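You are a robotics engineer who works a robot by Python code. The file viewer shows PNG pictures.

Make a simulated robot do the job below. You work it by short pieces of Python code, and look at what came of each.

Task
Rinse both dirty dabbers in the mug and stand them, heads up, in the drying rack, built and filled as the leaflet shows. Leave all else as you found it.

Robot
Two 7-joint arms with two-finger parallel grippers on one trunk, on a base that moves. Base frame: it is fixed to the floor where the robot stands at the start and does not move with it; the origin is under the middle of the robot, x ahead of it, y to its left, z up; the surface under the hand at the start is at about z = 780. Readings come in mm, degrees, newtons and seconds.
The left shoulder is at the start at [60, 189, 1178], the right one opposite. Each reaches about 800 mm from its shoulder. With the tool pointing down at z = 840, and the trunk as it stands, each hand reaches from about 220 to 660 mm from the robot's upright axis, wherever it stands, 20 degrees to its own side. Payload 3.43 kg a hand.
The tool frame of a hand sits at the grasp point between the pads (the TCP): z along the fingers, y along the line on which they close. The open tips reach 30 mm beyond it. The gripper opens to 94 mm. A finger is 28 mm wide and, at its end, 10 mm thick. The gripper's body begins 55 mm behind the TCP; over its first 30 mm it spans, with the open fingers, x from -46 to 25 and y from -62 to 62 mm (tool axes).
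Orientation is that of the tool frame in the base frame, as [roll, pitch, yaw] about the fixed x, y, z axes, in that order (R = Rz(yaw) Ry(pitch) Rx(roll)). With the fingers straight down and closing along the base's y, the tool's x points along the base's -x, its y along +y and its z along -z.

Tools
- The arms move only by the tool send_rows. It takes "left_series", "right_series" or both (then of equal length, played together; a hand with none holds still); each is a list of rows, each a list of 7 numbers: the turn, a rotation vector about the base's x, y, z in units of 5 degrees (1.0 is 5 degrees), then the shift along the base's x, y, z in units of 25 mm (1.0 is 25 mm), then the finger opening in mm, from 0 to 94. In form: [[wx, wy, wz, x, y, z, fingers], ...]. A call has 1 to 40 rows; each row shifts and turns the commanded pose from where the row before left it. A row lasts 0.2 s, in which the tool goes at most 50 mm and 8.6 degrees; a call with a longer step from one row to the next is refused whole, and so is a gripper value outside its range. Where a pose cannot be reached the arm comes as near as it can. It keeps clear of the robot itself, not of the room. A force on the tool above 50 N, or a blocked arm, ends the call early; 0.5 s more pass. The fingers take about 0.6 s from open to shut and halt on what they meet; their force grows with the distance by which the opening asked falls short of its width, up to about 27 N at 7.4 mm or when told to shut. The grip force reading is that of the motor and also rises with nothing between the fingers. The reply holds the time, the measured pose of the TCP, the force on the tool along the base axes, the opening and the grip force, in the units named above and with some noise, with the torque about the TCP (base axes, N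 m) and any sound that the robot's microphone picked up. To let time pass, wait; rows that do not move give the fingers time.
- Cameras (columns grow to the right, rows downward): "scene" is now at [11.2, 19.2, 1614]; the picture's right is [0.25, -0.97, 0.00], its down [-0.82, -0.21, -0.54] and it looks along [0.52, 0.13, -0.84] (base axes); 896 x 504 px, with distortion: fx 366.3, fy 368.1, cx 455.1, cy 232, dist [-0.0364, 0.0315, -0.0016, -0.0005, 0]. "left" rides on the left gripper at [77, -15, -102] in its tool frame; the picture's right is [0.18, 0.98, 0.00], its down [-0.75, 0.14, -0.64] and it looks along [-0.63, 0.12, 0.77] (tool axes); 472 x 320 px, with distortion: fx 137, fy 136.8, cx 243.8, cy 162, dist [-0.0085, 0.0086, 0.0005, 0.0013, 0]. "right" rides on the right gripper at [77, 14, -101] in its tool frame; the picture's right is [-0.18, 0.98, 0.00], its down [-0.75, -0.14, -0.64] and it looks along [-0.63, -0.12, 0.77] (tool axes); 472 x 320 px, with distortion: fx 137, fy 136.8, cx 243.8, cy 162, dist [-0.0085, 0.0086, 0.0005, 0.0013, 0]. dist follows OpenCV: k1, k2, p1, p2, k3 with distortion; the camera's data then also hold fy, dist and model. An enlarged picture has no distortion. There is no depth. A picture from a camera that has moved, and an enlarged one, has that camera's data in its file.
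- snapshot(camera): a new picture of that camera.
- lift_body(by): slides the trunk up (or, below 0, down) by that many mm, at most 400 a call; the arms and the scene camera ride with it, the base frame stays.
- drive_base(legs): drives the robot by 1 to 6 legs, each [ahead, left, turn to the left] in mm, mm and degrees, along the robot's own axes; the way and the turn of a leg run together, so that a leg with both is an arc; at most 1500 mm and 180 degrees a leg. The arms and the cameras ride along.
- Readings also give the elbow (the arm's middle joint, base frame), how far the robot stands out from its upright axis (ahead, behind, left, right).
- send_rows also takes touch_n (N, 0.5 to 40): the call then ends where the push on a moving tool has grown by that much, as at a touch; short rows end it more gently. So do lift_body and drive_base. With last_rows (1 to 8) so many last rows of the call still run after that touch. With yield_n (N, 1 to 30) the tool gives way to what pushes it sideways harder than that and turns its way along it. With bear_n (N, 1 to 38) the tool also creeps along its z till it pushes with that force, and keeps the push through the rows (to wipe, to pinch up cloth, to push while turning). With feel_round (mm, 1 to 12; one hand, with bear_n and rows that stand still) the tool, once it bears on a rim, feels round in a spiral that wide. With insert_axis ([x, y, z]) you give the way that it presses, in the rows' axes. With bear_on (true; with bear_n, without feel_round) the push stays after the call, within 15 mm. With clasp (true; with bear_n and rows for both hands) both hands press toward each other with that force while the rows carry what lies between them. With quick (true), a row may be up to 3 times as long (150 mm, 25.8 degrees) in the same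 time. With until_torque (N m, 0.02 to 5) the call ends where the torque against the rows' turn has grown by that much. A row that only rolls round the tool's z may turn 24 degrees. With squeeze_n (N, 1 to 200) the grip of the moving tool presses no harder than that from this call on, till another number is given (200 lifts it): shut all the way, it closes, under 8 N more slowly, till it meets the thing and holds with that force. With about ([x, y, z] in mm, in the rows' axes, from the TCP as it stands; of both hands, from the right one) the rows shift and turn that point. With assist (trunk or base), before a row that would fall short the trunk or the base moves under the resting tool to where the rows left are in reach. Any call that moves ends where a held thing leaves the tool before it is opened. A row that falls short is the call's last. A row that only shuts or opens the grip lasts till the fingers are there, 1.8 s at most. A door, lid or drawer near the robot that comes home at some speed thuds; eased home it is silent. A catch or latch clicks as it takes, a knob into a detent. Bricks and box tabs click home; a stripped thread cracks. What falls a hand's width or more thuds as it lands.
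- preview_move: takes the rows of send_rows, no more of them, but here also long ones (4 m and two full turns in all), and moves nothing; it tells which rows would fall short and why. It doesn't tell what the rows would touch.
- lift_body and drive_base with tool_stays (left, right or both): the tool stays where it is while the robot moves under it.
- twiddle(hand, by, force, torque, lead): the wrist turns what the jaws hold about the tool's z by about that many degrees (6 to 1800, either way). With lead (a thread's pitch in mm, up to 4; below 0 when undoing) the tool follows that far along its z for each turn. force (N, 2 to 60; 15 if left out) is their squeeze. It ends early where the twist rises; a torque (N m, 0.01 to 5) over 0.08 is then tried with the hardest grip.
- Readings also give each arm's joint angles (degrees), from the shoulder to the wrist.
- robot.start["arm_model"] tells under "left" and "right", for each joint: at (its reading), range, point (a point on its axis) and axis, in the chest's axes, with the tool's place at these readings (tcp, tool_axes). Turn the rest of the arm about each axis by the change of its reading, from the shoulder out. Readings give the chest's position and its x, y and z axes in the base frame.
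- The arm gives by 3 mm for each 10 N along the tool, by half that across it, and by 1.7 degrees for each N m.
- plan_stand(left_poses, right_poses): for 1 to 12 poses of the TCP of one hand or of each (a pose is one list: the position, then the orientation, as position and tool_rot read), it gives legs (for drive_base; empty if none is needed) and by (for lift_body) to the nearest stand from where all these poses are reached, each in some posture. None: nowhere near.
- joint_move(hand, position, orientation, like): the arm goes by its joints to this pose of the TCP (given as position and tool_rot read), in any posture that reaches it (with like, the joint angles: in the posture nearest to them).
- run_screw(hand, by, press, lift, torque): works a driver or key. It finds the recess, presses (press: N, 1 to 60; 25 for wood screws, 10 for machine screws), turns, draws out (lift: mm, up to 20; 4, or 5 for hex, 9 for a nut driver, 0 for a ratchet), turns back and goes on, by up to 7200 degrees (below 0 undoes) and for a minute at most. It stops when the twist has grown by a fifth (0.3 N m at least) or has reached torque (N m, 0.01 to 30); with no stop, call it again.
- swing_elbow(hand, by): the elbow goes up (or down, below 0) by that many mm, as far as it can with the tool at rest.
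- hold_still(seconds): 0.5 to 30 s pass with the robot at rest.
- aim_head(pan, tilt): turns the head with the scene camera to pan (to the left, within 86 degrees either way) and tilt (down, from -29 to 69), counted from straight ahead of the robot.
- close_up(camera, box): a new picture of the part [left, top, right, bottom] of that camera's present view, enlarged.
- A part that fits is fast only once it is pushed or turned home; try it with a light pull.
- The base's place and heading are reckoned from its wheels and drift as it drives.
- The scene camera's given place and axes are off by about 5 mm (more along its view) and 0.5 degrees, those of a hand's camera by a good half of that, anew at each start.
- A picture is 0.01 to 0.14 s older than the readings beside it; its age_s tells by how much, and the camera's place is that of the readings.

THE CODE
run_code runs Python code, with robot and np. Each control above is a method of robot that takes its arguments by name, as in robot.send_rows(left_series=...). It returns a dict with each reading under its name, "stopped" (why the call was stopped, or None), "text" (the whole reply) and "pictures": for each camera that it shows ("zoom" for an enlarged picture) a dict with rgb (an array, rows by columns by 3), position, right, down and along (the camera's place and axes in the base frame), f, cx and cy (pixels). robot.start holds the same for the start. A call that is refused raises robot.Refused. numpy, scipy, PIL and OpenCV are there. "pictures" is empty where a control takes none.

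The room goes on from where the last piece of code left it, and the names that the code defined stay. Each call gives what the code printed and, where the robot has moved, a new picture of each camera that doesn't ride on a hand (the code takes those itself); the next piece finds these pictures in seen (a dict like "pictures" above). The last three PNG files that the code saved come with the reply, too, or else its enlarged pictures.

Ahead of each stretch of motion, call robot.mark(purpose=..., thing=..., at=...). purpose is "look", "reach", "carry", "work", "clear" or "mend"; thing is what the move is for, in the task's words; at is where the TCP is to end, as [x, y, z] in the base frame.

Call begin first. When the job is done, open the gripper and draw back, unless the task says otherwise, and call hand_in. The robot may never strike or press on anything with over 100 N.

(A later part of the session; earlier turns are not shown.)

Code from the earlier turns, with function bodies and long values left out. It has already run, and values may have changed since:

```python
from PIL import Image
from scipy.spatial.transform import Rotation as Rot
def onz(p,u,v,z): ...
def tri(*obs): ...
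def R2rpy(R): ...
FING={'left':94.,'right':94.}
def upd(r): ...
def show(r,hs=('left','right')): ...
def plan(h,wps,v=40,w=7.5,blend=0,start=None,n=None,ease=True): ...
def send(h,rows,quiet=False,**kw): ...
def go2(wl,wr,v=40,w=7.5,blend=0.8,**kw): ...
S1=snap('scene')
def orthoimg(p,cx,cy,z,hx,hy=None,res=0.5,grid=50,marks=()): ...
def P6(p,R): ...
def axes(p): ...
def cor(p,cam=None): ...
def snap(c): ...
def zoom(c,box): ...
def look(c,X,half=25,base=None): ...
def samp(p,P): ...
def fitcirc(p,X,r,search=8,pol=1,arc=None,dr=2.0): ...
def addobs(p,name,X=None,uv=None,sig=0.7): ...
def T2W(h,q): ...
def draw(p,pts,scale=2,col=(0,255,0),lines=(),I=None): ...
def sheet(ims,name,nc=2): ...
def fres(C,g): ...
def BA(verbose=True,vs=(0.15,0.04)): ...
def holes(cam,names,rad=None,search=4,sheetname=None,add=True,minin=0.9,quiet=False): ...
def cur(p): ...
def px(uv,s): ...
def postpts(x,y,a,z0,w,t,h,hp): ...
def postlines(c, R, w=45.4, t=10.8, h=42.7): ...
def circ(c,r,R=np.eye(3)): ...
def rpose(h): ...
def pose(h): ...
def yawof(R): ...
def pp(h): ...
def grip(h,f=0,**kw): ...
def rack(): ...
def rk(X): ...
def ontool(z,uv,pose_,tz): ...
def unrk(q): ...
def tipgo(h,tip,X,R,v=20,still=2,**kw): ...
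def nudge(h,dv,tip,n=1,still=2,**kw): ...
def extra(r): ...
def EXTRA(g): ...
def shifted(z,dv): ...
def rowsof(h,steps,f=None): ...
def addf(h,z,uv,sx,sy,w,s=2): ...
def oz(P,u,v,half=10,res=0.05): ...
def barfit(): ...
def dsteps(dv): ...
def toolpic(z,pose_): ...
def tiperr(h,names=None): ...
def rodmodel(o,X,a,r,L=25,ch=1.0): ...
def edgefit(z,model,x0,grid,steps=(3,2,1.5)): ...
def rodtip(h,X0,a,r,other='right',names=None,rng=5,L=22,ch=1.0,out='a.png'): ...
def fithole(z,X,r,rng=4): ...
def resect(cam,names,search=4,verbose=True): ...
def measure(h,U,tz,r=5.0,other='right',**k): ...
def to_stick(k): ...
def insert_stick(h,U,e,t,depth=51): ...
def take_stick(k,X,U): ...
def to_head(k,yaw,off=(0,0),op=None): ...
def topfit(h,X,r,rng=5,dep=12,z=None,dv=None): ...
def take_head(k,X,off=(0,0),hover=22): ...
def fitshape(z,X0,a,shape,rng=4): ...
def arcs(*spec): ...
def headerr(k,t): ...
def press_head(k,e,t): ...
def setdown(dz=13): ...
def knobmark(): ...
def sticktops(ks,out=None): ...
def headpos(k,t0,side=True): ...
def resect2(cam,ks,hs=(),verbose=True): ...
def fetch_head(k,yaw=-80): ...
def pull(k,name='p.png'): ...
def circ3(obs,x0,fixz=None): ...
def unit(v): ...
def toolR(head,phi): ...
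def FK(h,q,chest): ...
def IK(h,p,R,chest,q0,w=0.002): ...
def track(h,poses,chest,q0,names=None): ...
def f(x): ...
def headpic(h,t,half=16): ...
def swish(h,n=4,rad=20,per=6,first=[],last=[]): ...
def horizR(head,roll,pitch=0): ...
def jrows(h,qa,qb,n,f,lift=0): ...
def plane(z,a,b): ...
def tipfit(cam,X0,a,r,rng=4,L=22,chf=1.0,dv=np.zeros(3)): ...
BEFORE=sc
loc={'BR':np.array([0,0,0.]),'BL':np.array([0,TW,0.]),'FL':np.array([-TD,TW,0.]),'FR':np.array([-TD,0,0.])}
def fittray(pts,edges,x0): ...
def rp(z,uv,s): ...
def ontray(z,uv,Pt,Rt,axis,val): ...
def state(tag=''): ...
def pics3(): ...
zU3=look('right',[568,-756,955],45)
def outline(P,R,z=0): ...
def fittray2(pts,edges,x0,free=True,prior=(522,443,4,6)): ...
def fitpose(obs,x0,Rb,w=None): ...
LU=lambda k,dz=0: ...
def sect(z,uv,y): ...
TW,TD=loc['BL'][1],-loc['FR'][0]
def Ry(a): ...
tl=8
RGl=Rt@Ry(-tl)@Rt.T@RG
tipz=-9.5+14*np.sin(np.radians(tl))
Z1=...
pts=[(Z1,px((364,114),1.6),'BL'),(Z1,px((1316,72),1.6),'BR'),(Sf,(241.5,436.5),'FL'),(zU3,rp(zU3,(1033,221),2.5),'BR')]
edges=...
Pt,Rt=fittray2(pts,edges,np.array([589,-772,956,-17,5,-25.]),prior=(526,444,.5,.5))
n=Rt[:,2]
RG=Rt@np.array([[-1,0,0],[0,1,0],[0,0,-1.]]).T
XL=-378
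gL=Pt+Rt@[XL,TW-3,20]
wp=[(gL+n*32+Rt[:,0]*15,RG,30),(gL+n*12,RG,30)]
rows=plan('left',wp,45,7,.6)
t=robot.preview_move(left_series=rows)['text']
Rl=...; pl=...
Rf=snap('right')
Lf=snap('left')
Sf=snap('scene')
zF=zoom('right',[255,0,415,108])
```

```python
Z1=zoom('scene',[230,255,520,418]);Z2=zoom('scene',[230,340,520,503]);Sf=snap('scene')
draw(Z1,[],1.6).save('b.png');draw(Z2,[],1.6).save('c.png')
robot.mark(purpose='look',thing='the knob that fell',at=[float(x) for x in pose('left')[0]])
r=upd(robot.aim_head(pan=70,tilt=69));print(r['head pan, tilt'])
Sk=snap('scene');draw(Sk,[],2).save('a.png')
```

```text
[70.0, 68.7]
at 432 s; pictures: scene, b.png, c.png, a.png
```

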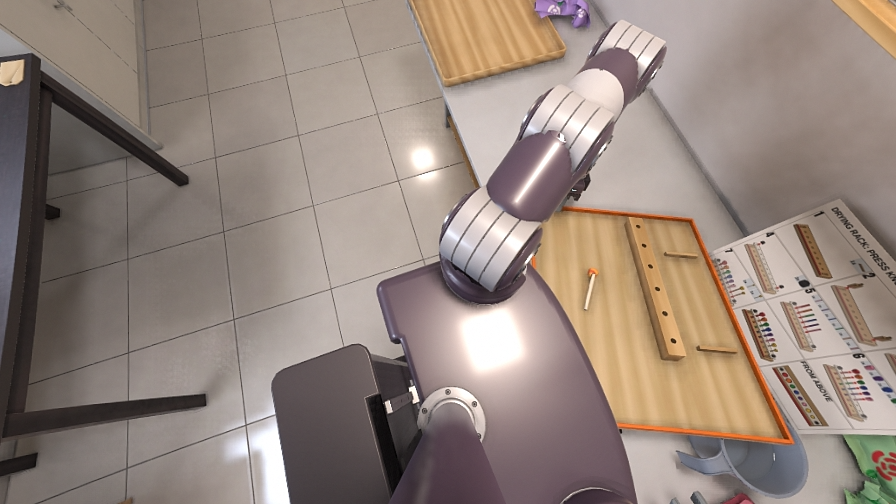

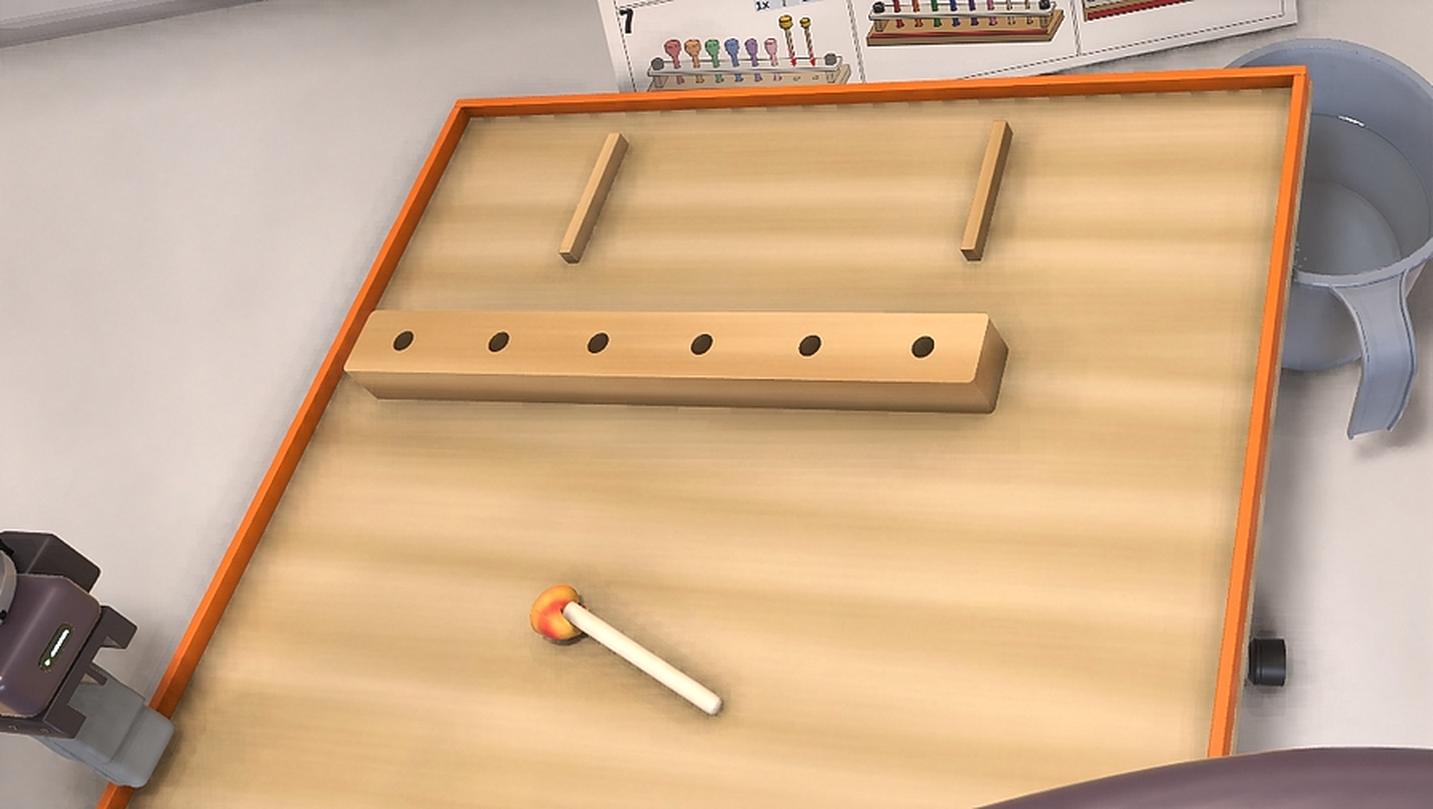

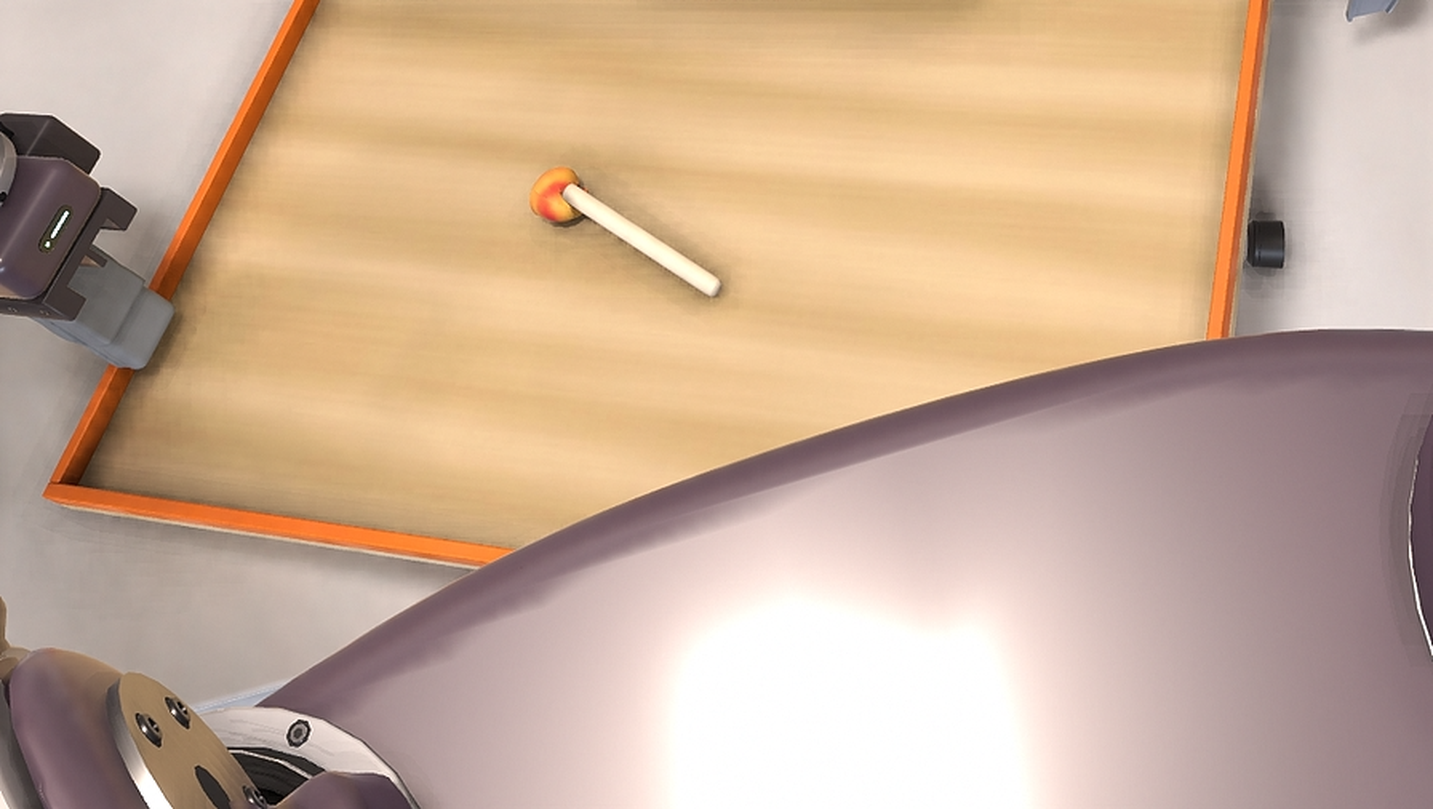

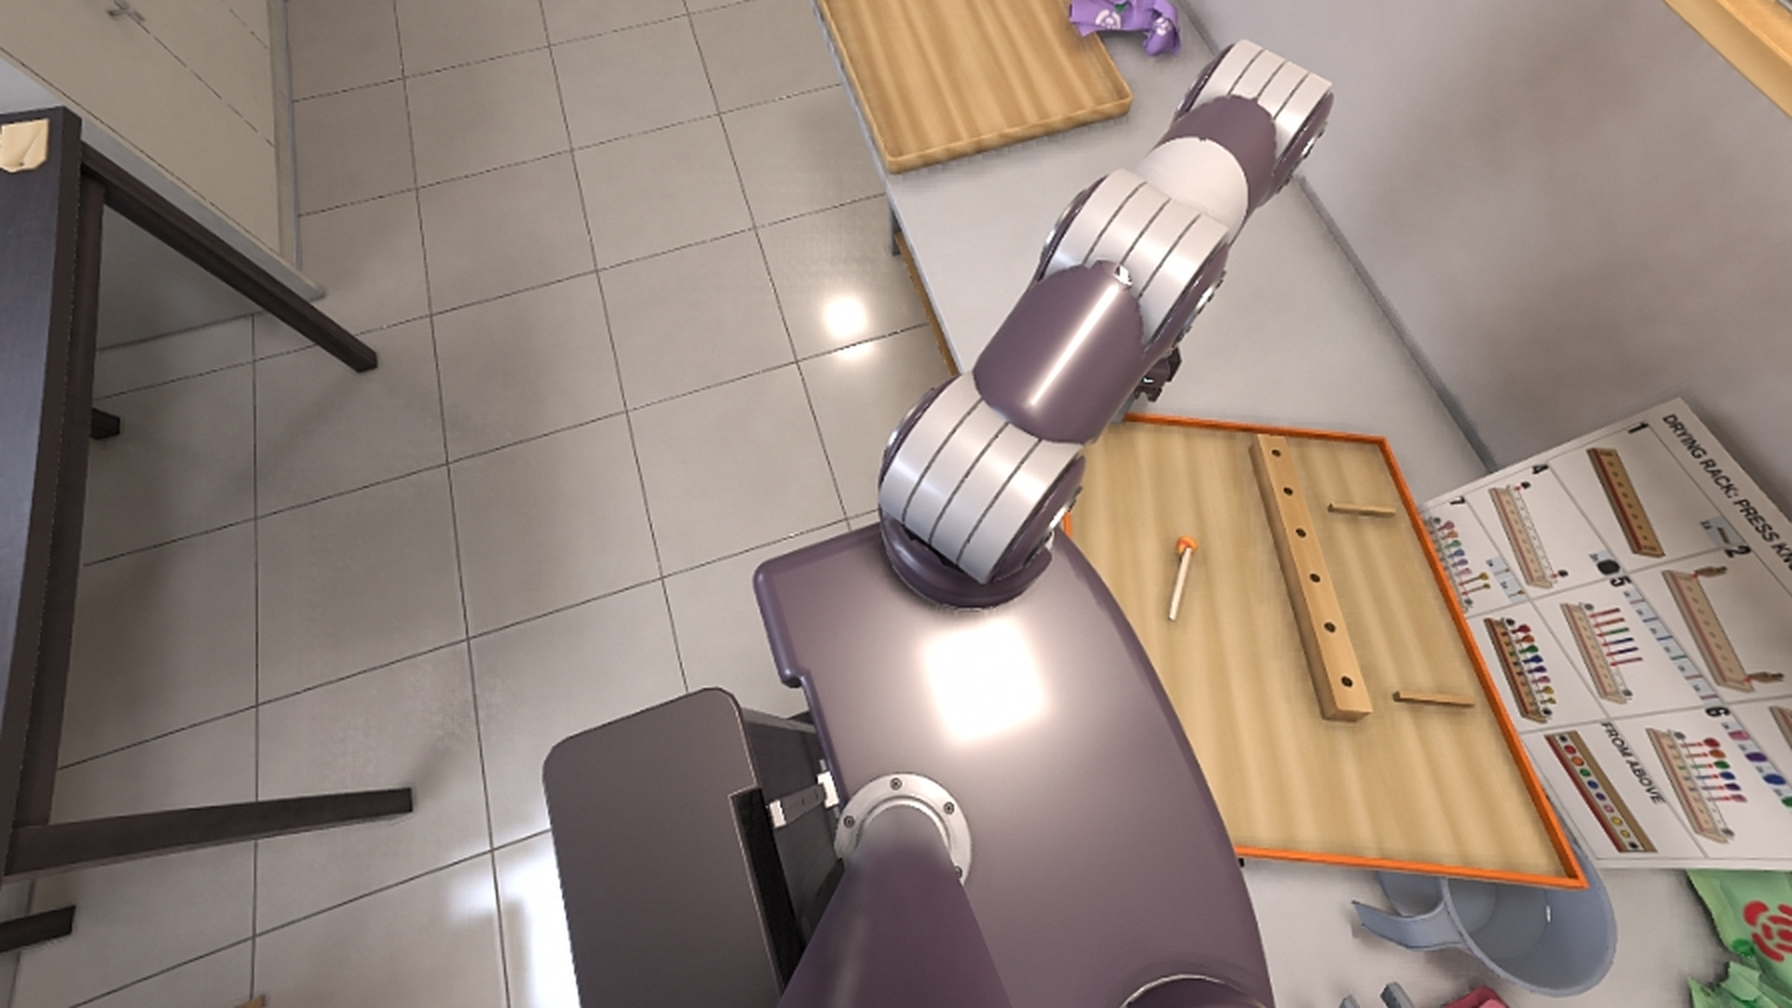

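```python
pl,Rl=pose('left');RLk=toolR(150,0)
wp=[(pl+[0,8,35],Rl,30),([300,-130,890],RLk,30)]
rows=plan('left',wp,35,7,.6);t=robot.preview_move(left_series=rows)['text'];print(len(rows),t)
if 'every row' in t:
    robot.mark(purpose='look',thing='the knob that fell',at=[300.,-130.,890.])
    r=send('left',rows)
    Lf=snap('left');draw(Lf,[[280,-280,0],[280,-500,0],[280,-280,780]],3).save('a.png')
    draw(look('left',[330,-290,800],90),[],2.5).save('b.png');draw(look('left',[250,-250,0],300),[],2.5).save('c.png')
```

```text
7 every row is in reach
t 434.3 stopped: None
  left [303.3, -127.8, 890.8] [-180.0, -0.1, 150.1] F [0.0, -0.5, -0.1] T [0.0, 0.01, -0.02] w 30.1 g 0.0 J [50.1, 24.8, 68.2, 89.2, 0.4, -2.3, -81.5]
  > left joints allow a turn about the tool's z of: [250.0, -360.0]
at 435 s; pictures: scene, a.png, b.png, c.png
```

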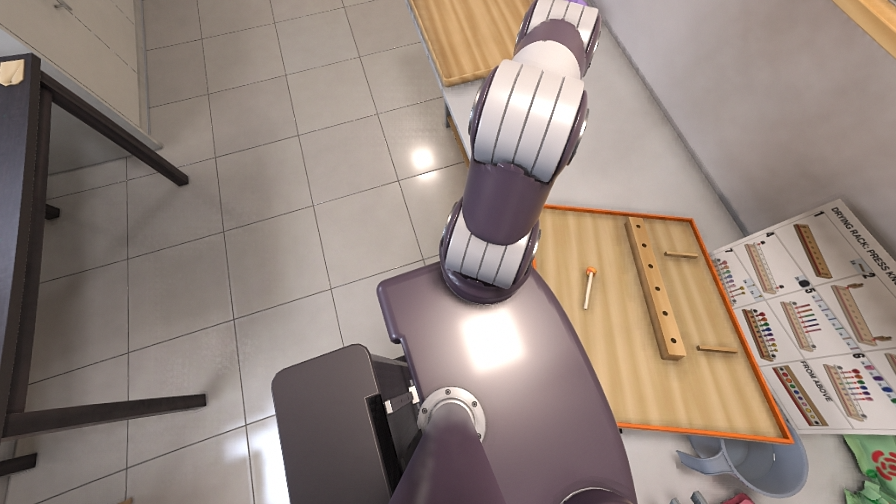

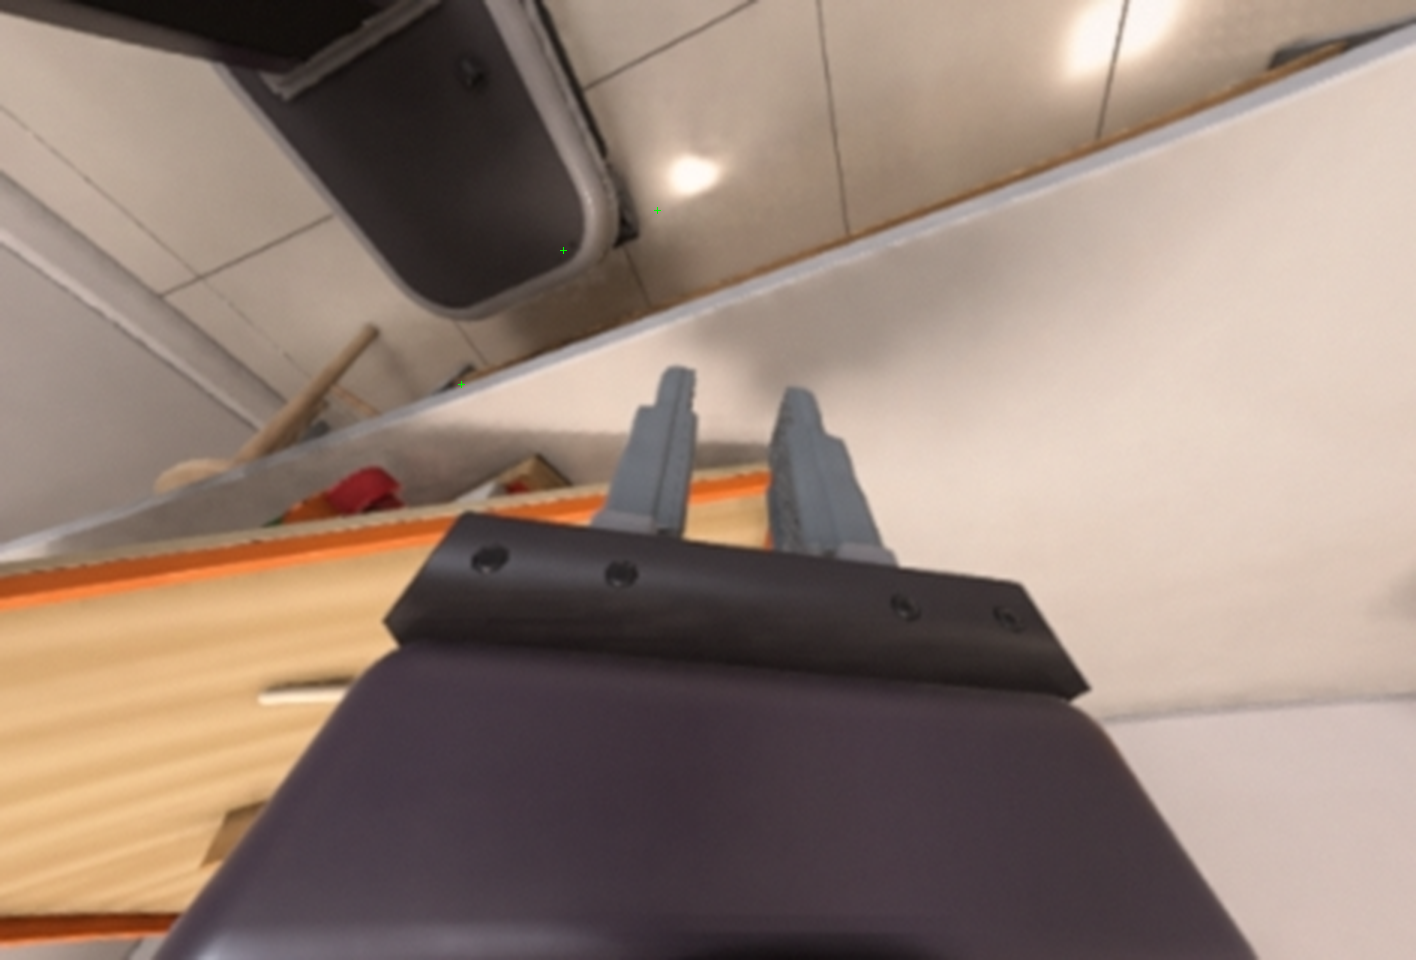

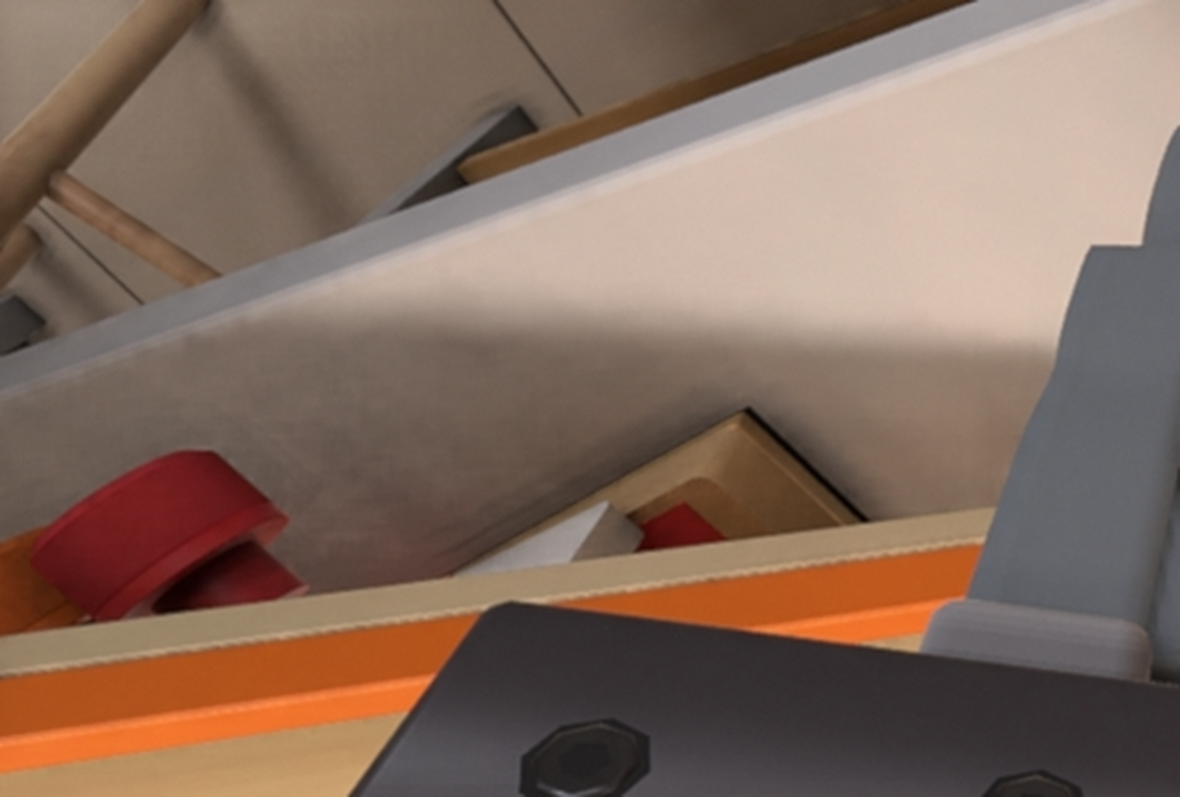

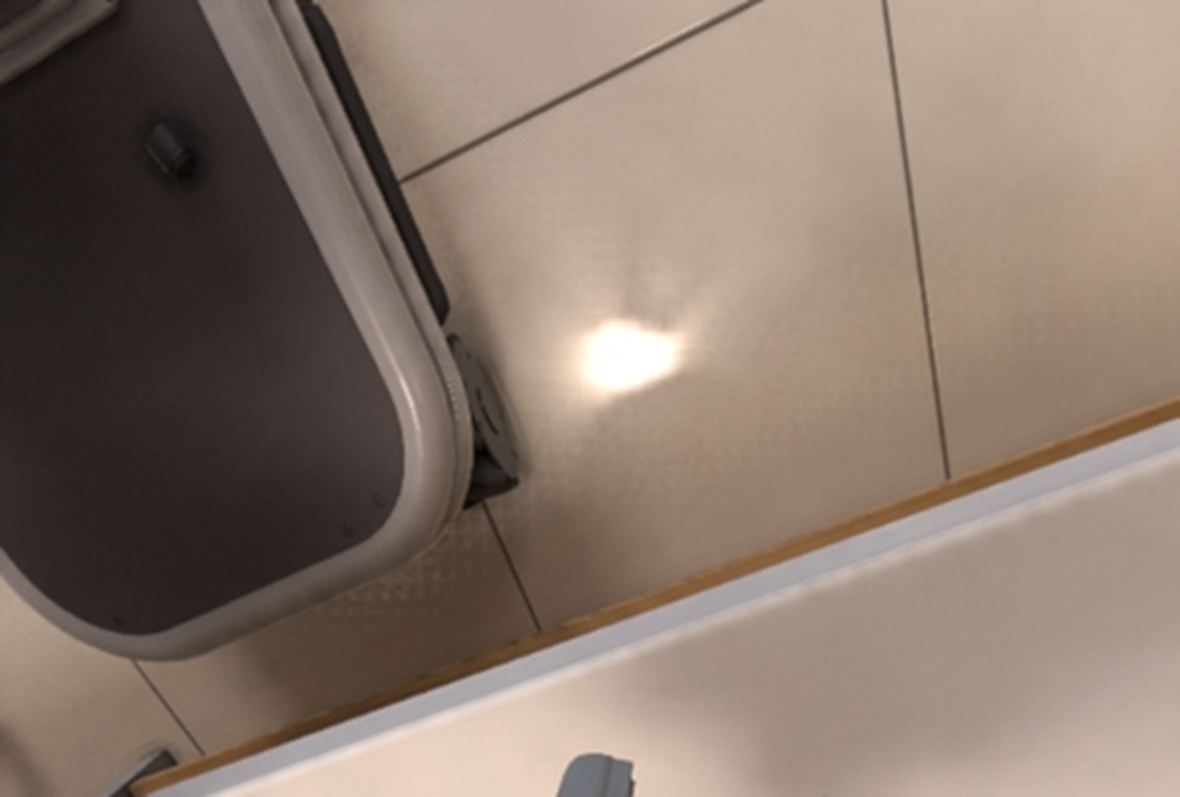

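```python
zK=zoom('left',[117,0,196,53.5]);I=draw(zK,[],2.5);Image.fromarray(np.clip(np.array(I).astype(float)*2,0,255).astype('uint8')).save('a.png')
for zz_ in(200,250,300,350): print(zz_,onz(Lf,*px((470,72),3),zz_),'front left',onz(Lf,*px((600,240),3),zz_),'front right',onz(Lf,*px((455,312),3),zz_),'col',onz(Lf,*px((285,95),3),zz_))
print(r['text'])
print(robot.start['text'][:3000])
```

```text
200 [  47.7 -417.8  200. ] front left [ 276.8 -354.   200. ] front right [ 290.6 -668.3  200. ] col [ -11.9 -674.8  200. ]
250 [  59.4 -398.1  250. ] front left [ 274.  -338.3  250. ] front right [ 286.9 -632.7  250. ] col [   3.6 -638.8  250. ]
300 [  71.1 -378.3  300. ] front left [ 271.2 -322.5  300. ] front right [ 283.2 -597.1  300. ] col [  19.1 -602.8  300. ]
350 [  82.8 -358.5  350. ] front left [ 268.4 -306.8  350. ] front right [ 279.6 -561.5  350. ] col [  34.6 -566.7  350. ]
time_s: 434.3
left_position: [303.3, -127.8, 890.8]
left_tool_rot: [-180.0, -0.1, 150.1]
left_wrist_force: [0.0, -0.5, -0.1]
left_ft_torque: [0.0, 0.01, -0.02]
left_width: 30.1
left_gripper_force: 0.0
left_joint angles: [50.1, 24.8, 68.2, 89.2, 0.4, -2.3, -81.5]
left_elbow: [288.0, -148.0, 1369.3]
right_position: [376.8, -811.4, 930.1]
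right_tool_rot: [-179.8, 55.0, -94.0]
right_wrist_force: [0.4, -0.5, -0.6]
right_ft_torque: [0.01, -0.03, -0.02]
right_width: 32.3
right_gripper_force: 0.0
right_joint angles: [54.1, 56.7, 34.8, 83.1, -141.2, -59.1, 4.0]
right_elbow: [326.1, -930.2, 1314.8]
left joints allow a turn about the tool's z of: [250.0, -360.0]
trunk travel left (down, up): [-838.0, 152.0]
robot x, y, heading: [93.8, -512.3, 0.7]
stands out: [327.0, 231.0, 447.0, 524.0]
chest position: [91.3, -511.0, 1265.6]
chest axes: [[0.9999, 0.0173, -0.0011], [-0.0173, 0.9999, 0.0], [0.0011, 0.0, 1.0]]
head pan, tilt: [70.0, 68.7]
time_s: 0.0
left_position: [333.0, 290.7, 935.7]
left_tool_rot: [180.0, -0.1, -179.9]
left_wrist_force: [0.1, -0.1, -0.7]
left_ft_torque: [-0.03, -0.04, -0.01]
left_width: 94.2
left_gripper_force: 0.0
left_joint angles: [20.5, 13.5, 41.6, 109.9, 0.0, 14.9, -20.5]
left_elbow: [234.4, 252.6, 1395.7]
right_position: [351.3, 10.2, 954.9]
right_tool_rot: [-179.8, -0.1, 180.0]
right_wrist_force: [0.6, -0.5, 0.3]
right_ft_torque: [0.02, 0.01, -0.02]
right_width: 93.8
right_gripper_force: 0.0
right_joint angles: [-34.4, 26.2, 23.6, 107.5, 0.0, 22.7, 34.5]
right_elbow: [236.0, -69.0, 1394.7]
trunk travel left (down, up): [-750.0, 240.0]
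robot x, y, heading: [0.7, 2.3, 0.3]
stands out: [404.0, 230.0, 353.0, 279.0]
chest position: [0.8, -0.7, 1177.4]
chest axes: [[1.0, 0.0, -0.0013], [0.0, 1.0, -0.0009], [0.0013, 0.0009, 1.0]]
head pan, tilt: [14.3, 57.5]
at 435 s; pictures: a.png
```

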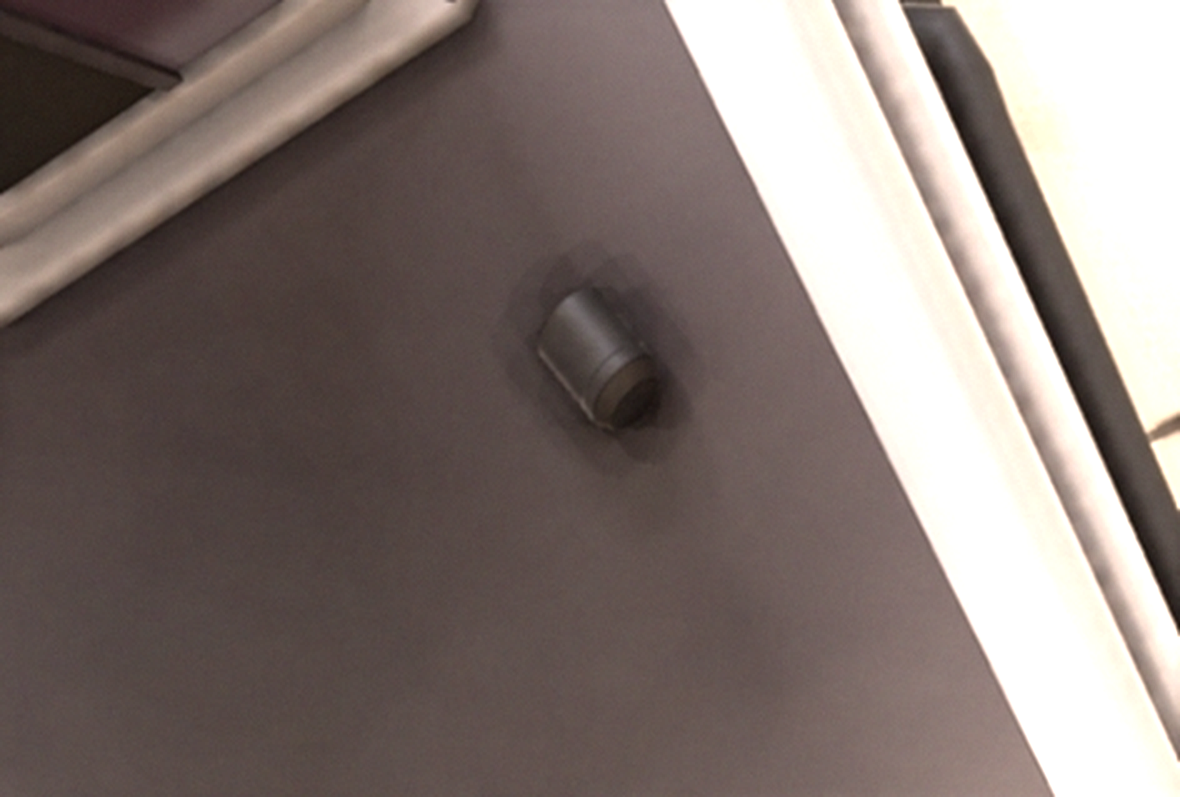

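```python
KD=onz(zK,*px((598,358),2.5),208);print(KD,'ends',onz(zK,*px((572,320),2.5),208),onz(zK,*px((632,400),2.5),208))
def longrow(h,p,R,f):
    p0,R0_=pose(h);return [[float(x) for x in np.r_[np.degrees(Rot.from_matrix(R@R0_.T).as_rotvec())/5,(np.array(p)-p0)/25,f]]]
for hd,phi in((180,30),(180,45),(180,60),(-150,40),(-120,40),(-90,40),(-90,20)):
    R=toolR(hd,phi);p=KD+[0,0,4]-R[:,2]*22
    print(hd,phi,robot.preview_move(left_series=longrow('left',p,R,40))['text'])
```

```text
[  51.7 -412.7  208. ] ends [  43.5 -414.2  208. ] [  61.3 -409.7  208. ]
180 30 left hand would fall short: row 1 (row 1: the arm would meet the robot's body; short by 387.0 mm and 21.0 degrees; no clear posture reaches the last pose from here; with assist the robot looks for a place from which the rows are in reach)
180 45 left hand would fall short: row 1 (row 1: the arm would meet the robot's body; short by 413.0 mm and 30.0 degrees; no clear posture reaches the last pose from here; with assist the robot looks for a place from which the rows are in reach)
180 60 left hand would fall short: row 1 (row 1: the arm would meet the robot's body; short by 409.0 mm and 36.0 degrees; no clear posture reaches the last pose from here; with assist the robot looks for a place from which the rows are in reach)
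-150 40 left hand would fall short: row 1 (row 1: the arm would meet the robot's body; short by 388.0 mm and 36.0 degrees; no clear posture reaches the last pose from here; with assist the robot looks for a place from which the rows are in reach)
-120 40 left hand would fall short: row 1 (row 1: the arm would meet the robot's body; short by 378.0 mm and 48.0 degrees; no clear posture reaches the last pose from here; with assist the robot looks for a place from which the rows are in reach)
-90 40 left hand would fall short: row 1 (row 1: the arm would meet the robot's body; short by 348.0 mm and 57.0 degrees; no clear posture reaches the last pose from here; with assist the robot looks for a place from which the rows are in reach)
-90 20 left hand would fall short: row 1 (row 1: the arm would meet the robot's body; short by 328.0 mm and 52.0 degrees; no clear posture reaches the last pose from here; with assist the robot looks for a place from which the rows are in reach)
at 435 s; pictures: scene
```

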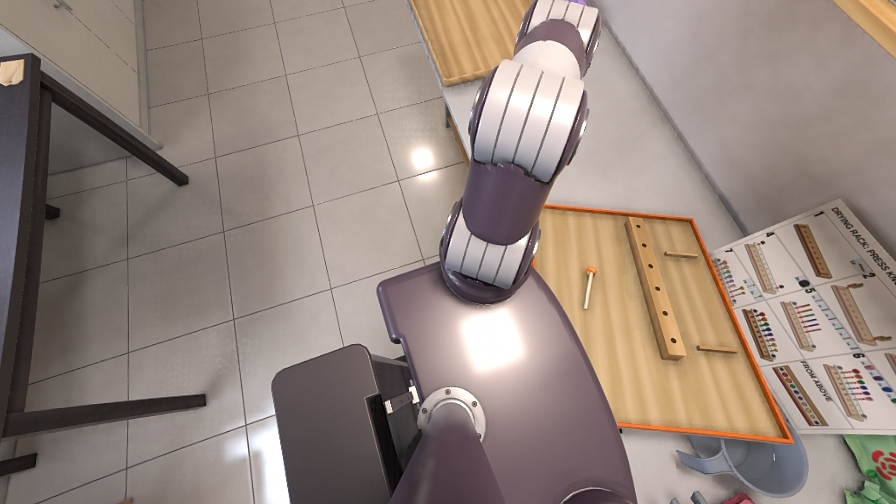

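```python
for hd,phi in((-138,55),(-138,35),(-110,60)):
  for dz in(10,25,50,100):
    R=toolR(hd,phi);p=KD+[0,0,dz]-R[:,2]*22
    t=robot.preview_move(left_series=longrow('left',p,R,36))['text'];print(hd,phi,dz,t[t.find('degrees;'):])
R=toolR(-138,55);p=KD+[0,0,10]-R[:,2]*22
print(robot.plan_stand(left_poses=[[float(x) for x in np.r_[p,R2rpy(R)]]]))
for H in(600,700,800):
    q,e=IK('left',p,R,np.array([91,-511,H]),np.array([42,130,20,60,0,30,0.]));print(H,np.round(q),e)
```

```text
-138 55 10 degrees; no clear posture reaches the last pose from here; with assist the robot looks for a place from which the rows are in reach)
-138 55 25 degrees; no clear posture reaches the last pose from here; with assist the robot looks for a place from which the rows are in reach)
-138 55 50 degrees; no clear posture reaches the last pose from here; with assist the robot looks for a place from which the rows are in reach)
-138 55 100 degrees; the last pose is in reach with the trunk moved by -350.0 mm; with assist the robot looks for a place from which the rows are in reach)
-138 35 10 degrees; no clear posture reaches the last pose from here; with assist the robot looks for a place from which the rows are in reach)
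-138 35 25 degrees; no clear posture reaches the last pose from here; with assist the robot looks for a place from which the rows are in reach)
-138 35 50 degrees; no clear posture reaches the last pose from here; with assist the robot looks for a place from which the rows are in reach)
-138 35 100 degrees; the last pose is in reach with the trunk moved by -250.0 mm; with assist the robot looks for a place from which the rows are in reach)
-110 60 10 degrees; no clear posture reaches the last pose from here; with assist the robot looks for a place from which the rows are in reach)
-110 60 25 degrees; no clear posture reaches the last pose from here; with assist the robot looks for a place from which the rows are in reach)
-110 60 50 degrees; no clear posture reaches the last pose from here; with assist the robot looks for a place from which the rows are in reach)
-110 60 100 degrees; the last pose is in reach with the trunk moved by -300.0 mm; with assist the robot looks for a place from which the rows are in reach)
{'stopped': None, 'text': 'legs: [[0.0, -150.0, 0.0]]\nby: -500.0', 'legs': [[0.0, -150.0, 0.0]], 'by': -500.0, 'pictures': {}}
600 [ 41.  84.  38. 121.  -7.  -7.   8.] 0.0031163425871199024
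700 [ 41.  95.  43.  93.  10.   5. -10.] 0.0006363040395171993
800 [ 41. 117.  29.  74.   3.  15.  -3.] 6.647833098904961e-05
at 435 s; pictures: scene
```

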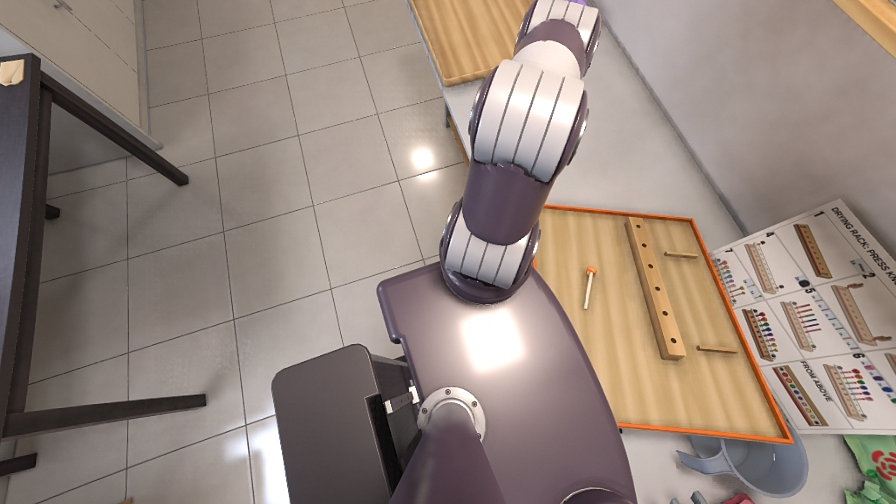

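```python
pts=[(Z1,px((457,100),1.6),'BL'),(Z1,px((1306,66),1.6),'BR'),(Z2,px((43,494),1.6),'FL'),(Rf,rp(Rf,(1041,396),3),'BR'),(Rf,rp(Rf,(388,491),3),'FR')]
edges=[(Z2,px((1224,338),1.6),'BR','FR'),(Z2,px((495,561),1.6),'FL','FR'),(Z2,px((294,0),1.6),'BL','FL')]
Pt,Rt=fittray2(pts,edges,np.array([589,-772,956,-17,2,-25.]),prior=(526,444,.5,.5));n=Rt[:,2];TW,TD=loc['BL'][1],-loc['FR'][0]
LT,er=tri((S1,*px((918,257),2)),(BEFORE,*px((549,417),2)));print('leaflet top left originally',LT,er,'top right',onz(S1,*px((1193,222),2),LT[2]))
print('now: top',onz(Sf,334,186,LT[2]),onz(Sf,484.5,164,LT[2]),'bottom right',onz(Z1,*px((1297,24),1.6),781))
print('knob on table',onz(Z1,*px((1268,662),1.6),791))
RG=Rt@np.array([[-1,0,0],[0,1,0],[0,0,-1.]]).T;gR=Pt+Rt@[-220,3,20.5];print(gR)
qR=np.array(r['right_joint angles']);ch=np.array(r['chest position'])
up=np.array([380,-830,1060.]);q1,e=IK('right',up,horizR(86,180,45),ch,qR);print(np.round(q1),e)
q2,e=IK('right',gR+n*75,RG,ch,np.array([-17,33,6,126,-17,33,56.]));print(np.round(q2),e)
for q0 in(qR,q1):
  for a in np.linspace(0,1,11):
    P,Q,J=FK('right',q0+(q2-q0)*a,ch);print(round(a,1),P,'tip',P+Q@[0,0,30],Rt.T@(P+Q@[0,0,30]-Pt),'cam',P+Q@[77,14,-101])
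```

```text
pose [ 592.7 -760.9  951.2  -16.8    2.2  -23.4  526.   444.3] res [-0.   0.7  0.2  0.1  0.1  0.   0.6 -0.7 -0.2 -0.7  1.  -0.5 -1.2 -0.6  0.4 -0.1  1.8  0.2  0.   0.5] {'BR': array([ 592.7, -760.9,  951.2]), 'BL': array([ 787.3, -296.4,  799.5]), 'FL': array([ 379.9, -120.1,  816.7]), 'FR': array([ 185.3, -584.6,  968.4])}
leaflet top left originally [ 832.4 -247.6 1050.9] [1.1, 1.1] top right [ 813.4 -649.2 1050.9]
now: top [ 879.9 -397.9 1050.9] [ 872.1 -812.3 1050.9] bottom right [ 733.  -815.9  781. ]
knob on table [ 358.6 -680.5  791. ]
[ 395.1 -665.8  978.5]
[  51.   30.   31.  101. -146.  -59.   14.] 3.991274361841773e-05
[-20.  32.   8. 127. -23.  28.  65.] 4.3582782721333376e-05
0.0 [ 370.7 -817.3  930.7] tip [ 372.9 -792.9  913.5] [-187.4  -98.7  -76.7] cam [ 345.5 -942.5  925.5]
0.1 [ 422.4 -811.4  928.7] tip [ 426.8 -790.   908.2] [-138.9  -74.7  -73.1] cam [ 378.6 -930.6  942.7]
0.2 [ 466.4 -803.1  930.9] tip [ 472.6 -785.4  907.6] [-98.7 -53.4 -65.7] cam [ 405.1 -910.7  962.5]
0.3 [ 500.8 -792.2  937.1] tip [ 508.3 -778.3  911.6] [-69.  -35.2 -54.8] cam [ 424.2 -883.   984. ]
0.4 [ 524.  -778.4  946.7] tip [ 532.  -768.6  919.6] [-51.3 -20.1 -41.2] cam [ 435.6 -848.4 1006.8]
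0.5 [ 535.  -761.8  959.2] tip [ 542.8 -755.9  930.9] [-46.9  -8.2 -25.6] cam [ 439.2 -808.  1030.1]
0.6 [ 533.2 -742.5  974. ] tip [ 540.  -740.3  944.9] [-56.3   0.5  -8.7] cam [ 435.4 -763.4 1053.6]
0.7 [ 518.5 -720.8  990.6] tip [ 523.6 -721.8  961.1] [-79.3   6.1   8.9] cam [ 424.5 -716.2 1077. ]
0.8 [ 491.7 -697.1 1008.8] tip [ 494.2 -701.   979.1] [-115.2    8.4   27.1] cam [ 407.1 -668.6 1100.2]
0.9 [ 453.7 -672.3 1028.5] tip [ 453.  -678.3  999.2] [-162.7    7.5   45.8] cam [ 384.  -622.2 1123.1]
1.0 [ 406.2 -647.1 1050.2] tip [ 401.8 -654.6 1021.5] [-220.     3.    65.5] cam [ 355.8 -578.9 1145.8]
0.0 [ 380. -830. 1060.] tip [ 381.5 -808.8 1038.8] [-178.1 -145.7   40.4] cam [ 357.3 -954.6 1077. ]
0.1 [ 432.5 -815.4 1052.2] tip [ 437.4 -796.7 1029.1] [-131.2 -111.6   42.5] cam [ 388.7 -932.1 1080.2]
0.2 [ 476.2 -800.4 1046.8] tip [ 483.7 -784.7 1022.4] [-93.2 -81.9  46. ] cam [ 412.3 -904.6 1084.3]
0.3 [ 509.2 -785.1 1043.1] tip [ 518.7 -772.7 1017.5] [-65.8 -56.9  49.4] cam [ 428.1 -872.4 1089.2]
0.4 [ 530.5 -769.2 1040.2] tip [ 540.9 -760.3 1013.5] [-50.2 -36.6  52.1] cam [ 436.1 -836.  1094.6]
0.5 [ 539.2 -752.5 1037.9] tip [ 549.6 -747.1 1010.3] [-47.3 -20.8  53.6] cam [ 436.9 -796.2 1100.7]
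0.6 [ 535.3 -734.6 1036.2] tip [ 544.5 -732.6 1007.7] [-57.7  -9.1  54. ] cam [ 431.1 -753.8 1107.6]
0.7 [ 519.  -715.2 1035.7] tip [ 526.  -716.3 1006.6] [-81.   -1.2  54.2] cam [ 419.3 -709.8 1115.5]
0.8 [ 491.  -694.2 1037.2] tip [ 494.9 -697.9 1007.7] [-116.8    3.2   55.3] cam [ 402.3 -665.2 1124.5]
0.9 [ 452.9 -671.4 1041.7] tip [ 452.9 -677.3 1012.3] [-163.7    4.5   58.6] cam [ 380.9 -621.3 1134.6]
1.0 [ 406.2 -647.1 1050.2] tip [ 401.8 -654.6 1021.5] [-220.     3.    65.5] cam [ 355.8 -578.9 1145.8]
at 435 s; pictures: none, as the robot has not moved
```

```python
tl=8;RGl=Rt@Ry(-tl)@Rt.T@RG;tipz=-9.5+14*np.sin(np.radians(tl));gL=Pt+Rt@[-226,TW-3,tipz]-RGl[:,2]*30
gR=Pt+Rt@[-215,3,20.5]
robot.mark(purpose='mend',thing='both hands to the rims of the tray, to carry it back',at=[float(x) for x in gL])
r=upd(robot.aim_head(pan=-5,tilt=52))
up=np.array([380,-830,1075.])
r=go2([([450,-150,915],toolR(153,-5),30),(gL+n*35,RGl,30)],[([378,-828,990],horizR(86,180,38),30),(up,horizR(86,180,45),30)],v=35,w=7)
q2,e=IK('right',gR+n*80,RG,ch,np.array([-17,33,6,126,-17,33,56.]))
robot.mark(purpose='mend',thing='right rim of the tray',at=[float(x) for x in gR])
r=upd(robot.joint_move(hand='right',position=[float(x) for x in gR+n*80],orientation=[float(x) for x in R2rpy(RG)],like=[float(x) for x in q2]));show(r,('right',))
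def rimlines(y0,y1,x0,x1): return [np.array([Pt+Rt@[x,y,0] for x in np.linspace(x0,x1,12)]) for y in(y0,y1)]
zl=look('left',Pt+Rt@[-240,TW-3,0],50);zr=look('right',Pt+Rt@[-230,3,0],50)
sheet([draw(zl,[Pt+Rt@[-226,TW-3,0]],2,lines=rimlines(TW,TW-6,-330,-150)),draw(zr,[Pt+Rt@[-215,3,0]],2,lines=rimlines(0,6,-330,-150))],'a.png')
zsl=look('scene',Pt+Rt@[-226,TW-3,0],60);zsr=look('scene',Pt+Rt@[-215,3,0],60)
sheet([draw(zsl,[],1,lines=rimlines(TW,TW-6,-330,-150)),draw(zsr,[],1,lines=rimlines(0,6,-330,-150))],'b.png')
```

```text
t 440.8 stopped: None
  left [583.5, -192.0, 864.9] [-163.2, 5.3, 158.8] F [-0.4, 0.5, 0.4] T [-0.01, 0.0, 0.0] w 30.1 g 0.0 J [22.3, 66.0, 37.9, 39.8, 21.8, 46.5, -61.8]
  right [379.1, -829.1, 1075.4] [-179.9, 45.3, -94.2] F [0.0, -0.7, -0.6] T [0.02, 0.02, 0.02] w 30.0 g 0.1 J [53.3, 27.3, 30.3, 102.6, -147.2, -61.0, 14.8]
  > left joints allow a turn about the tool's z of: [280.0, -50.0]
  > right joints allow a turn about the tool's z of: [160.0, -190.0]
t 443.5 stopped: None
  right [411.1, -645.8, 1055.7] [-163.3, -2.3, 156.7] F [0.1, -0.1, 0.2] T [0.04, -0.02, -0.02] w 30.0 g 0.0 J [-18.7, 33.1, 1.8, 131.5, -22.6, 28.6, 63.9]
at 444 s; pictures: scene, a.png, b.png
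```

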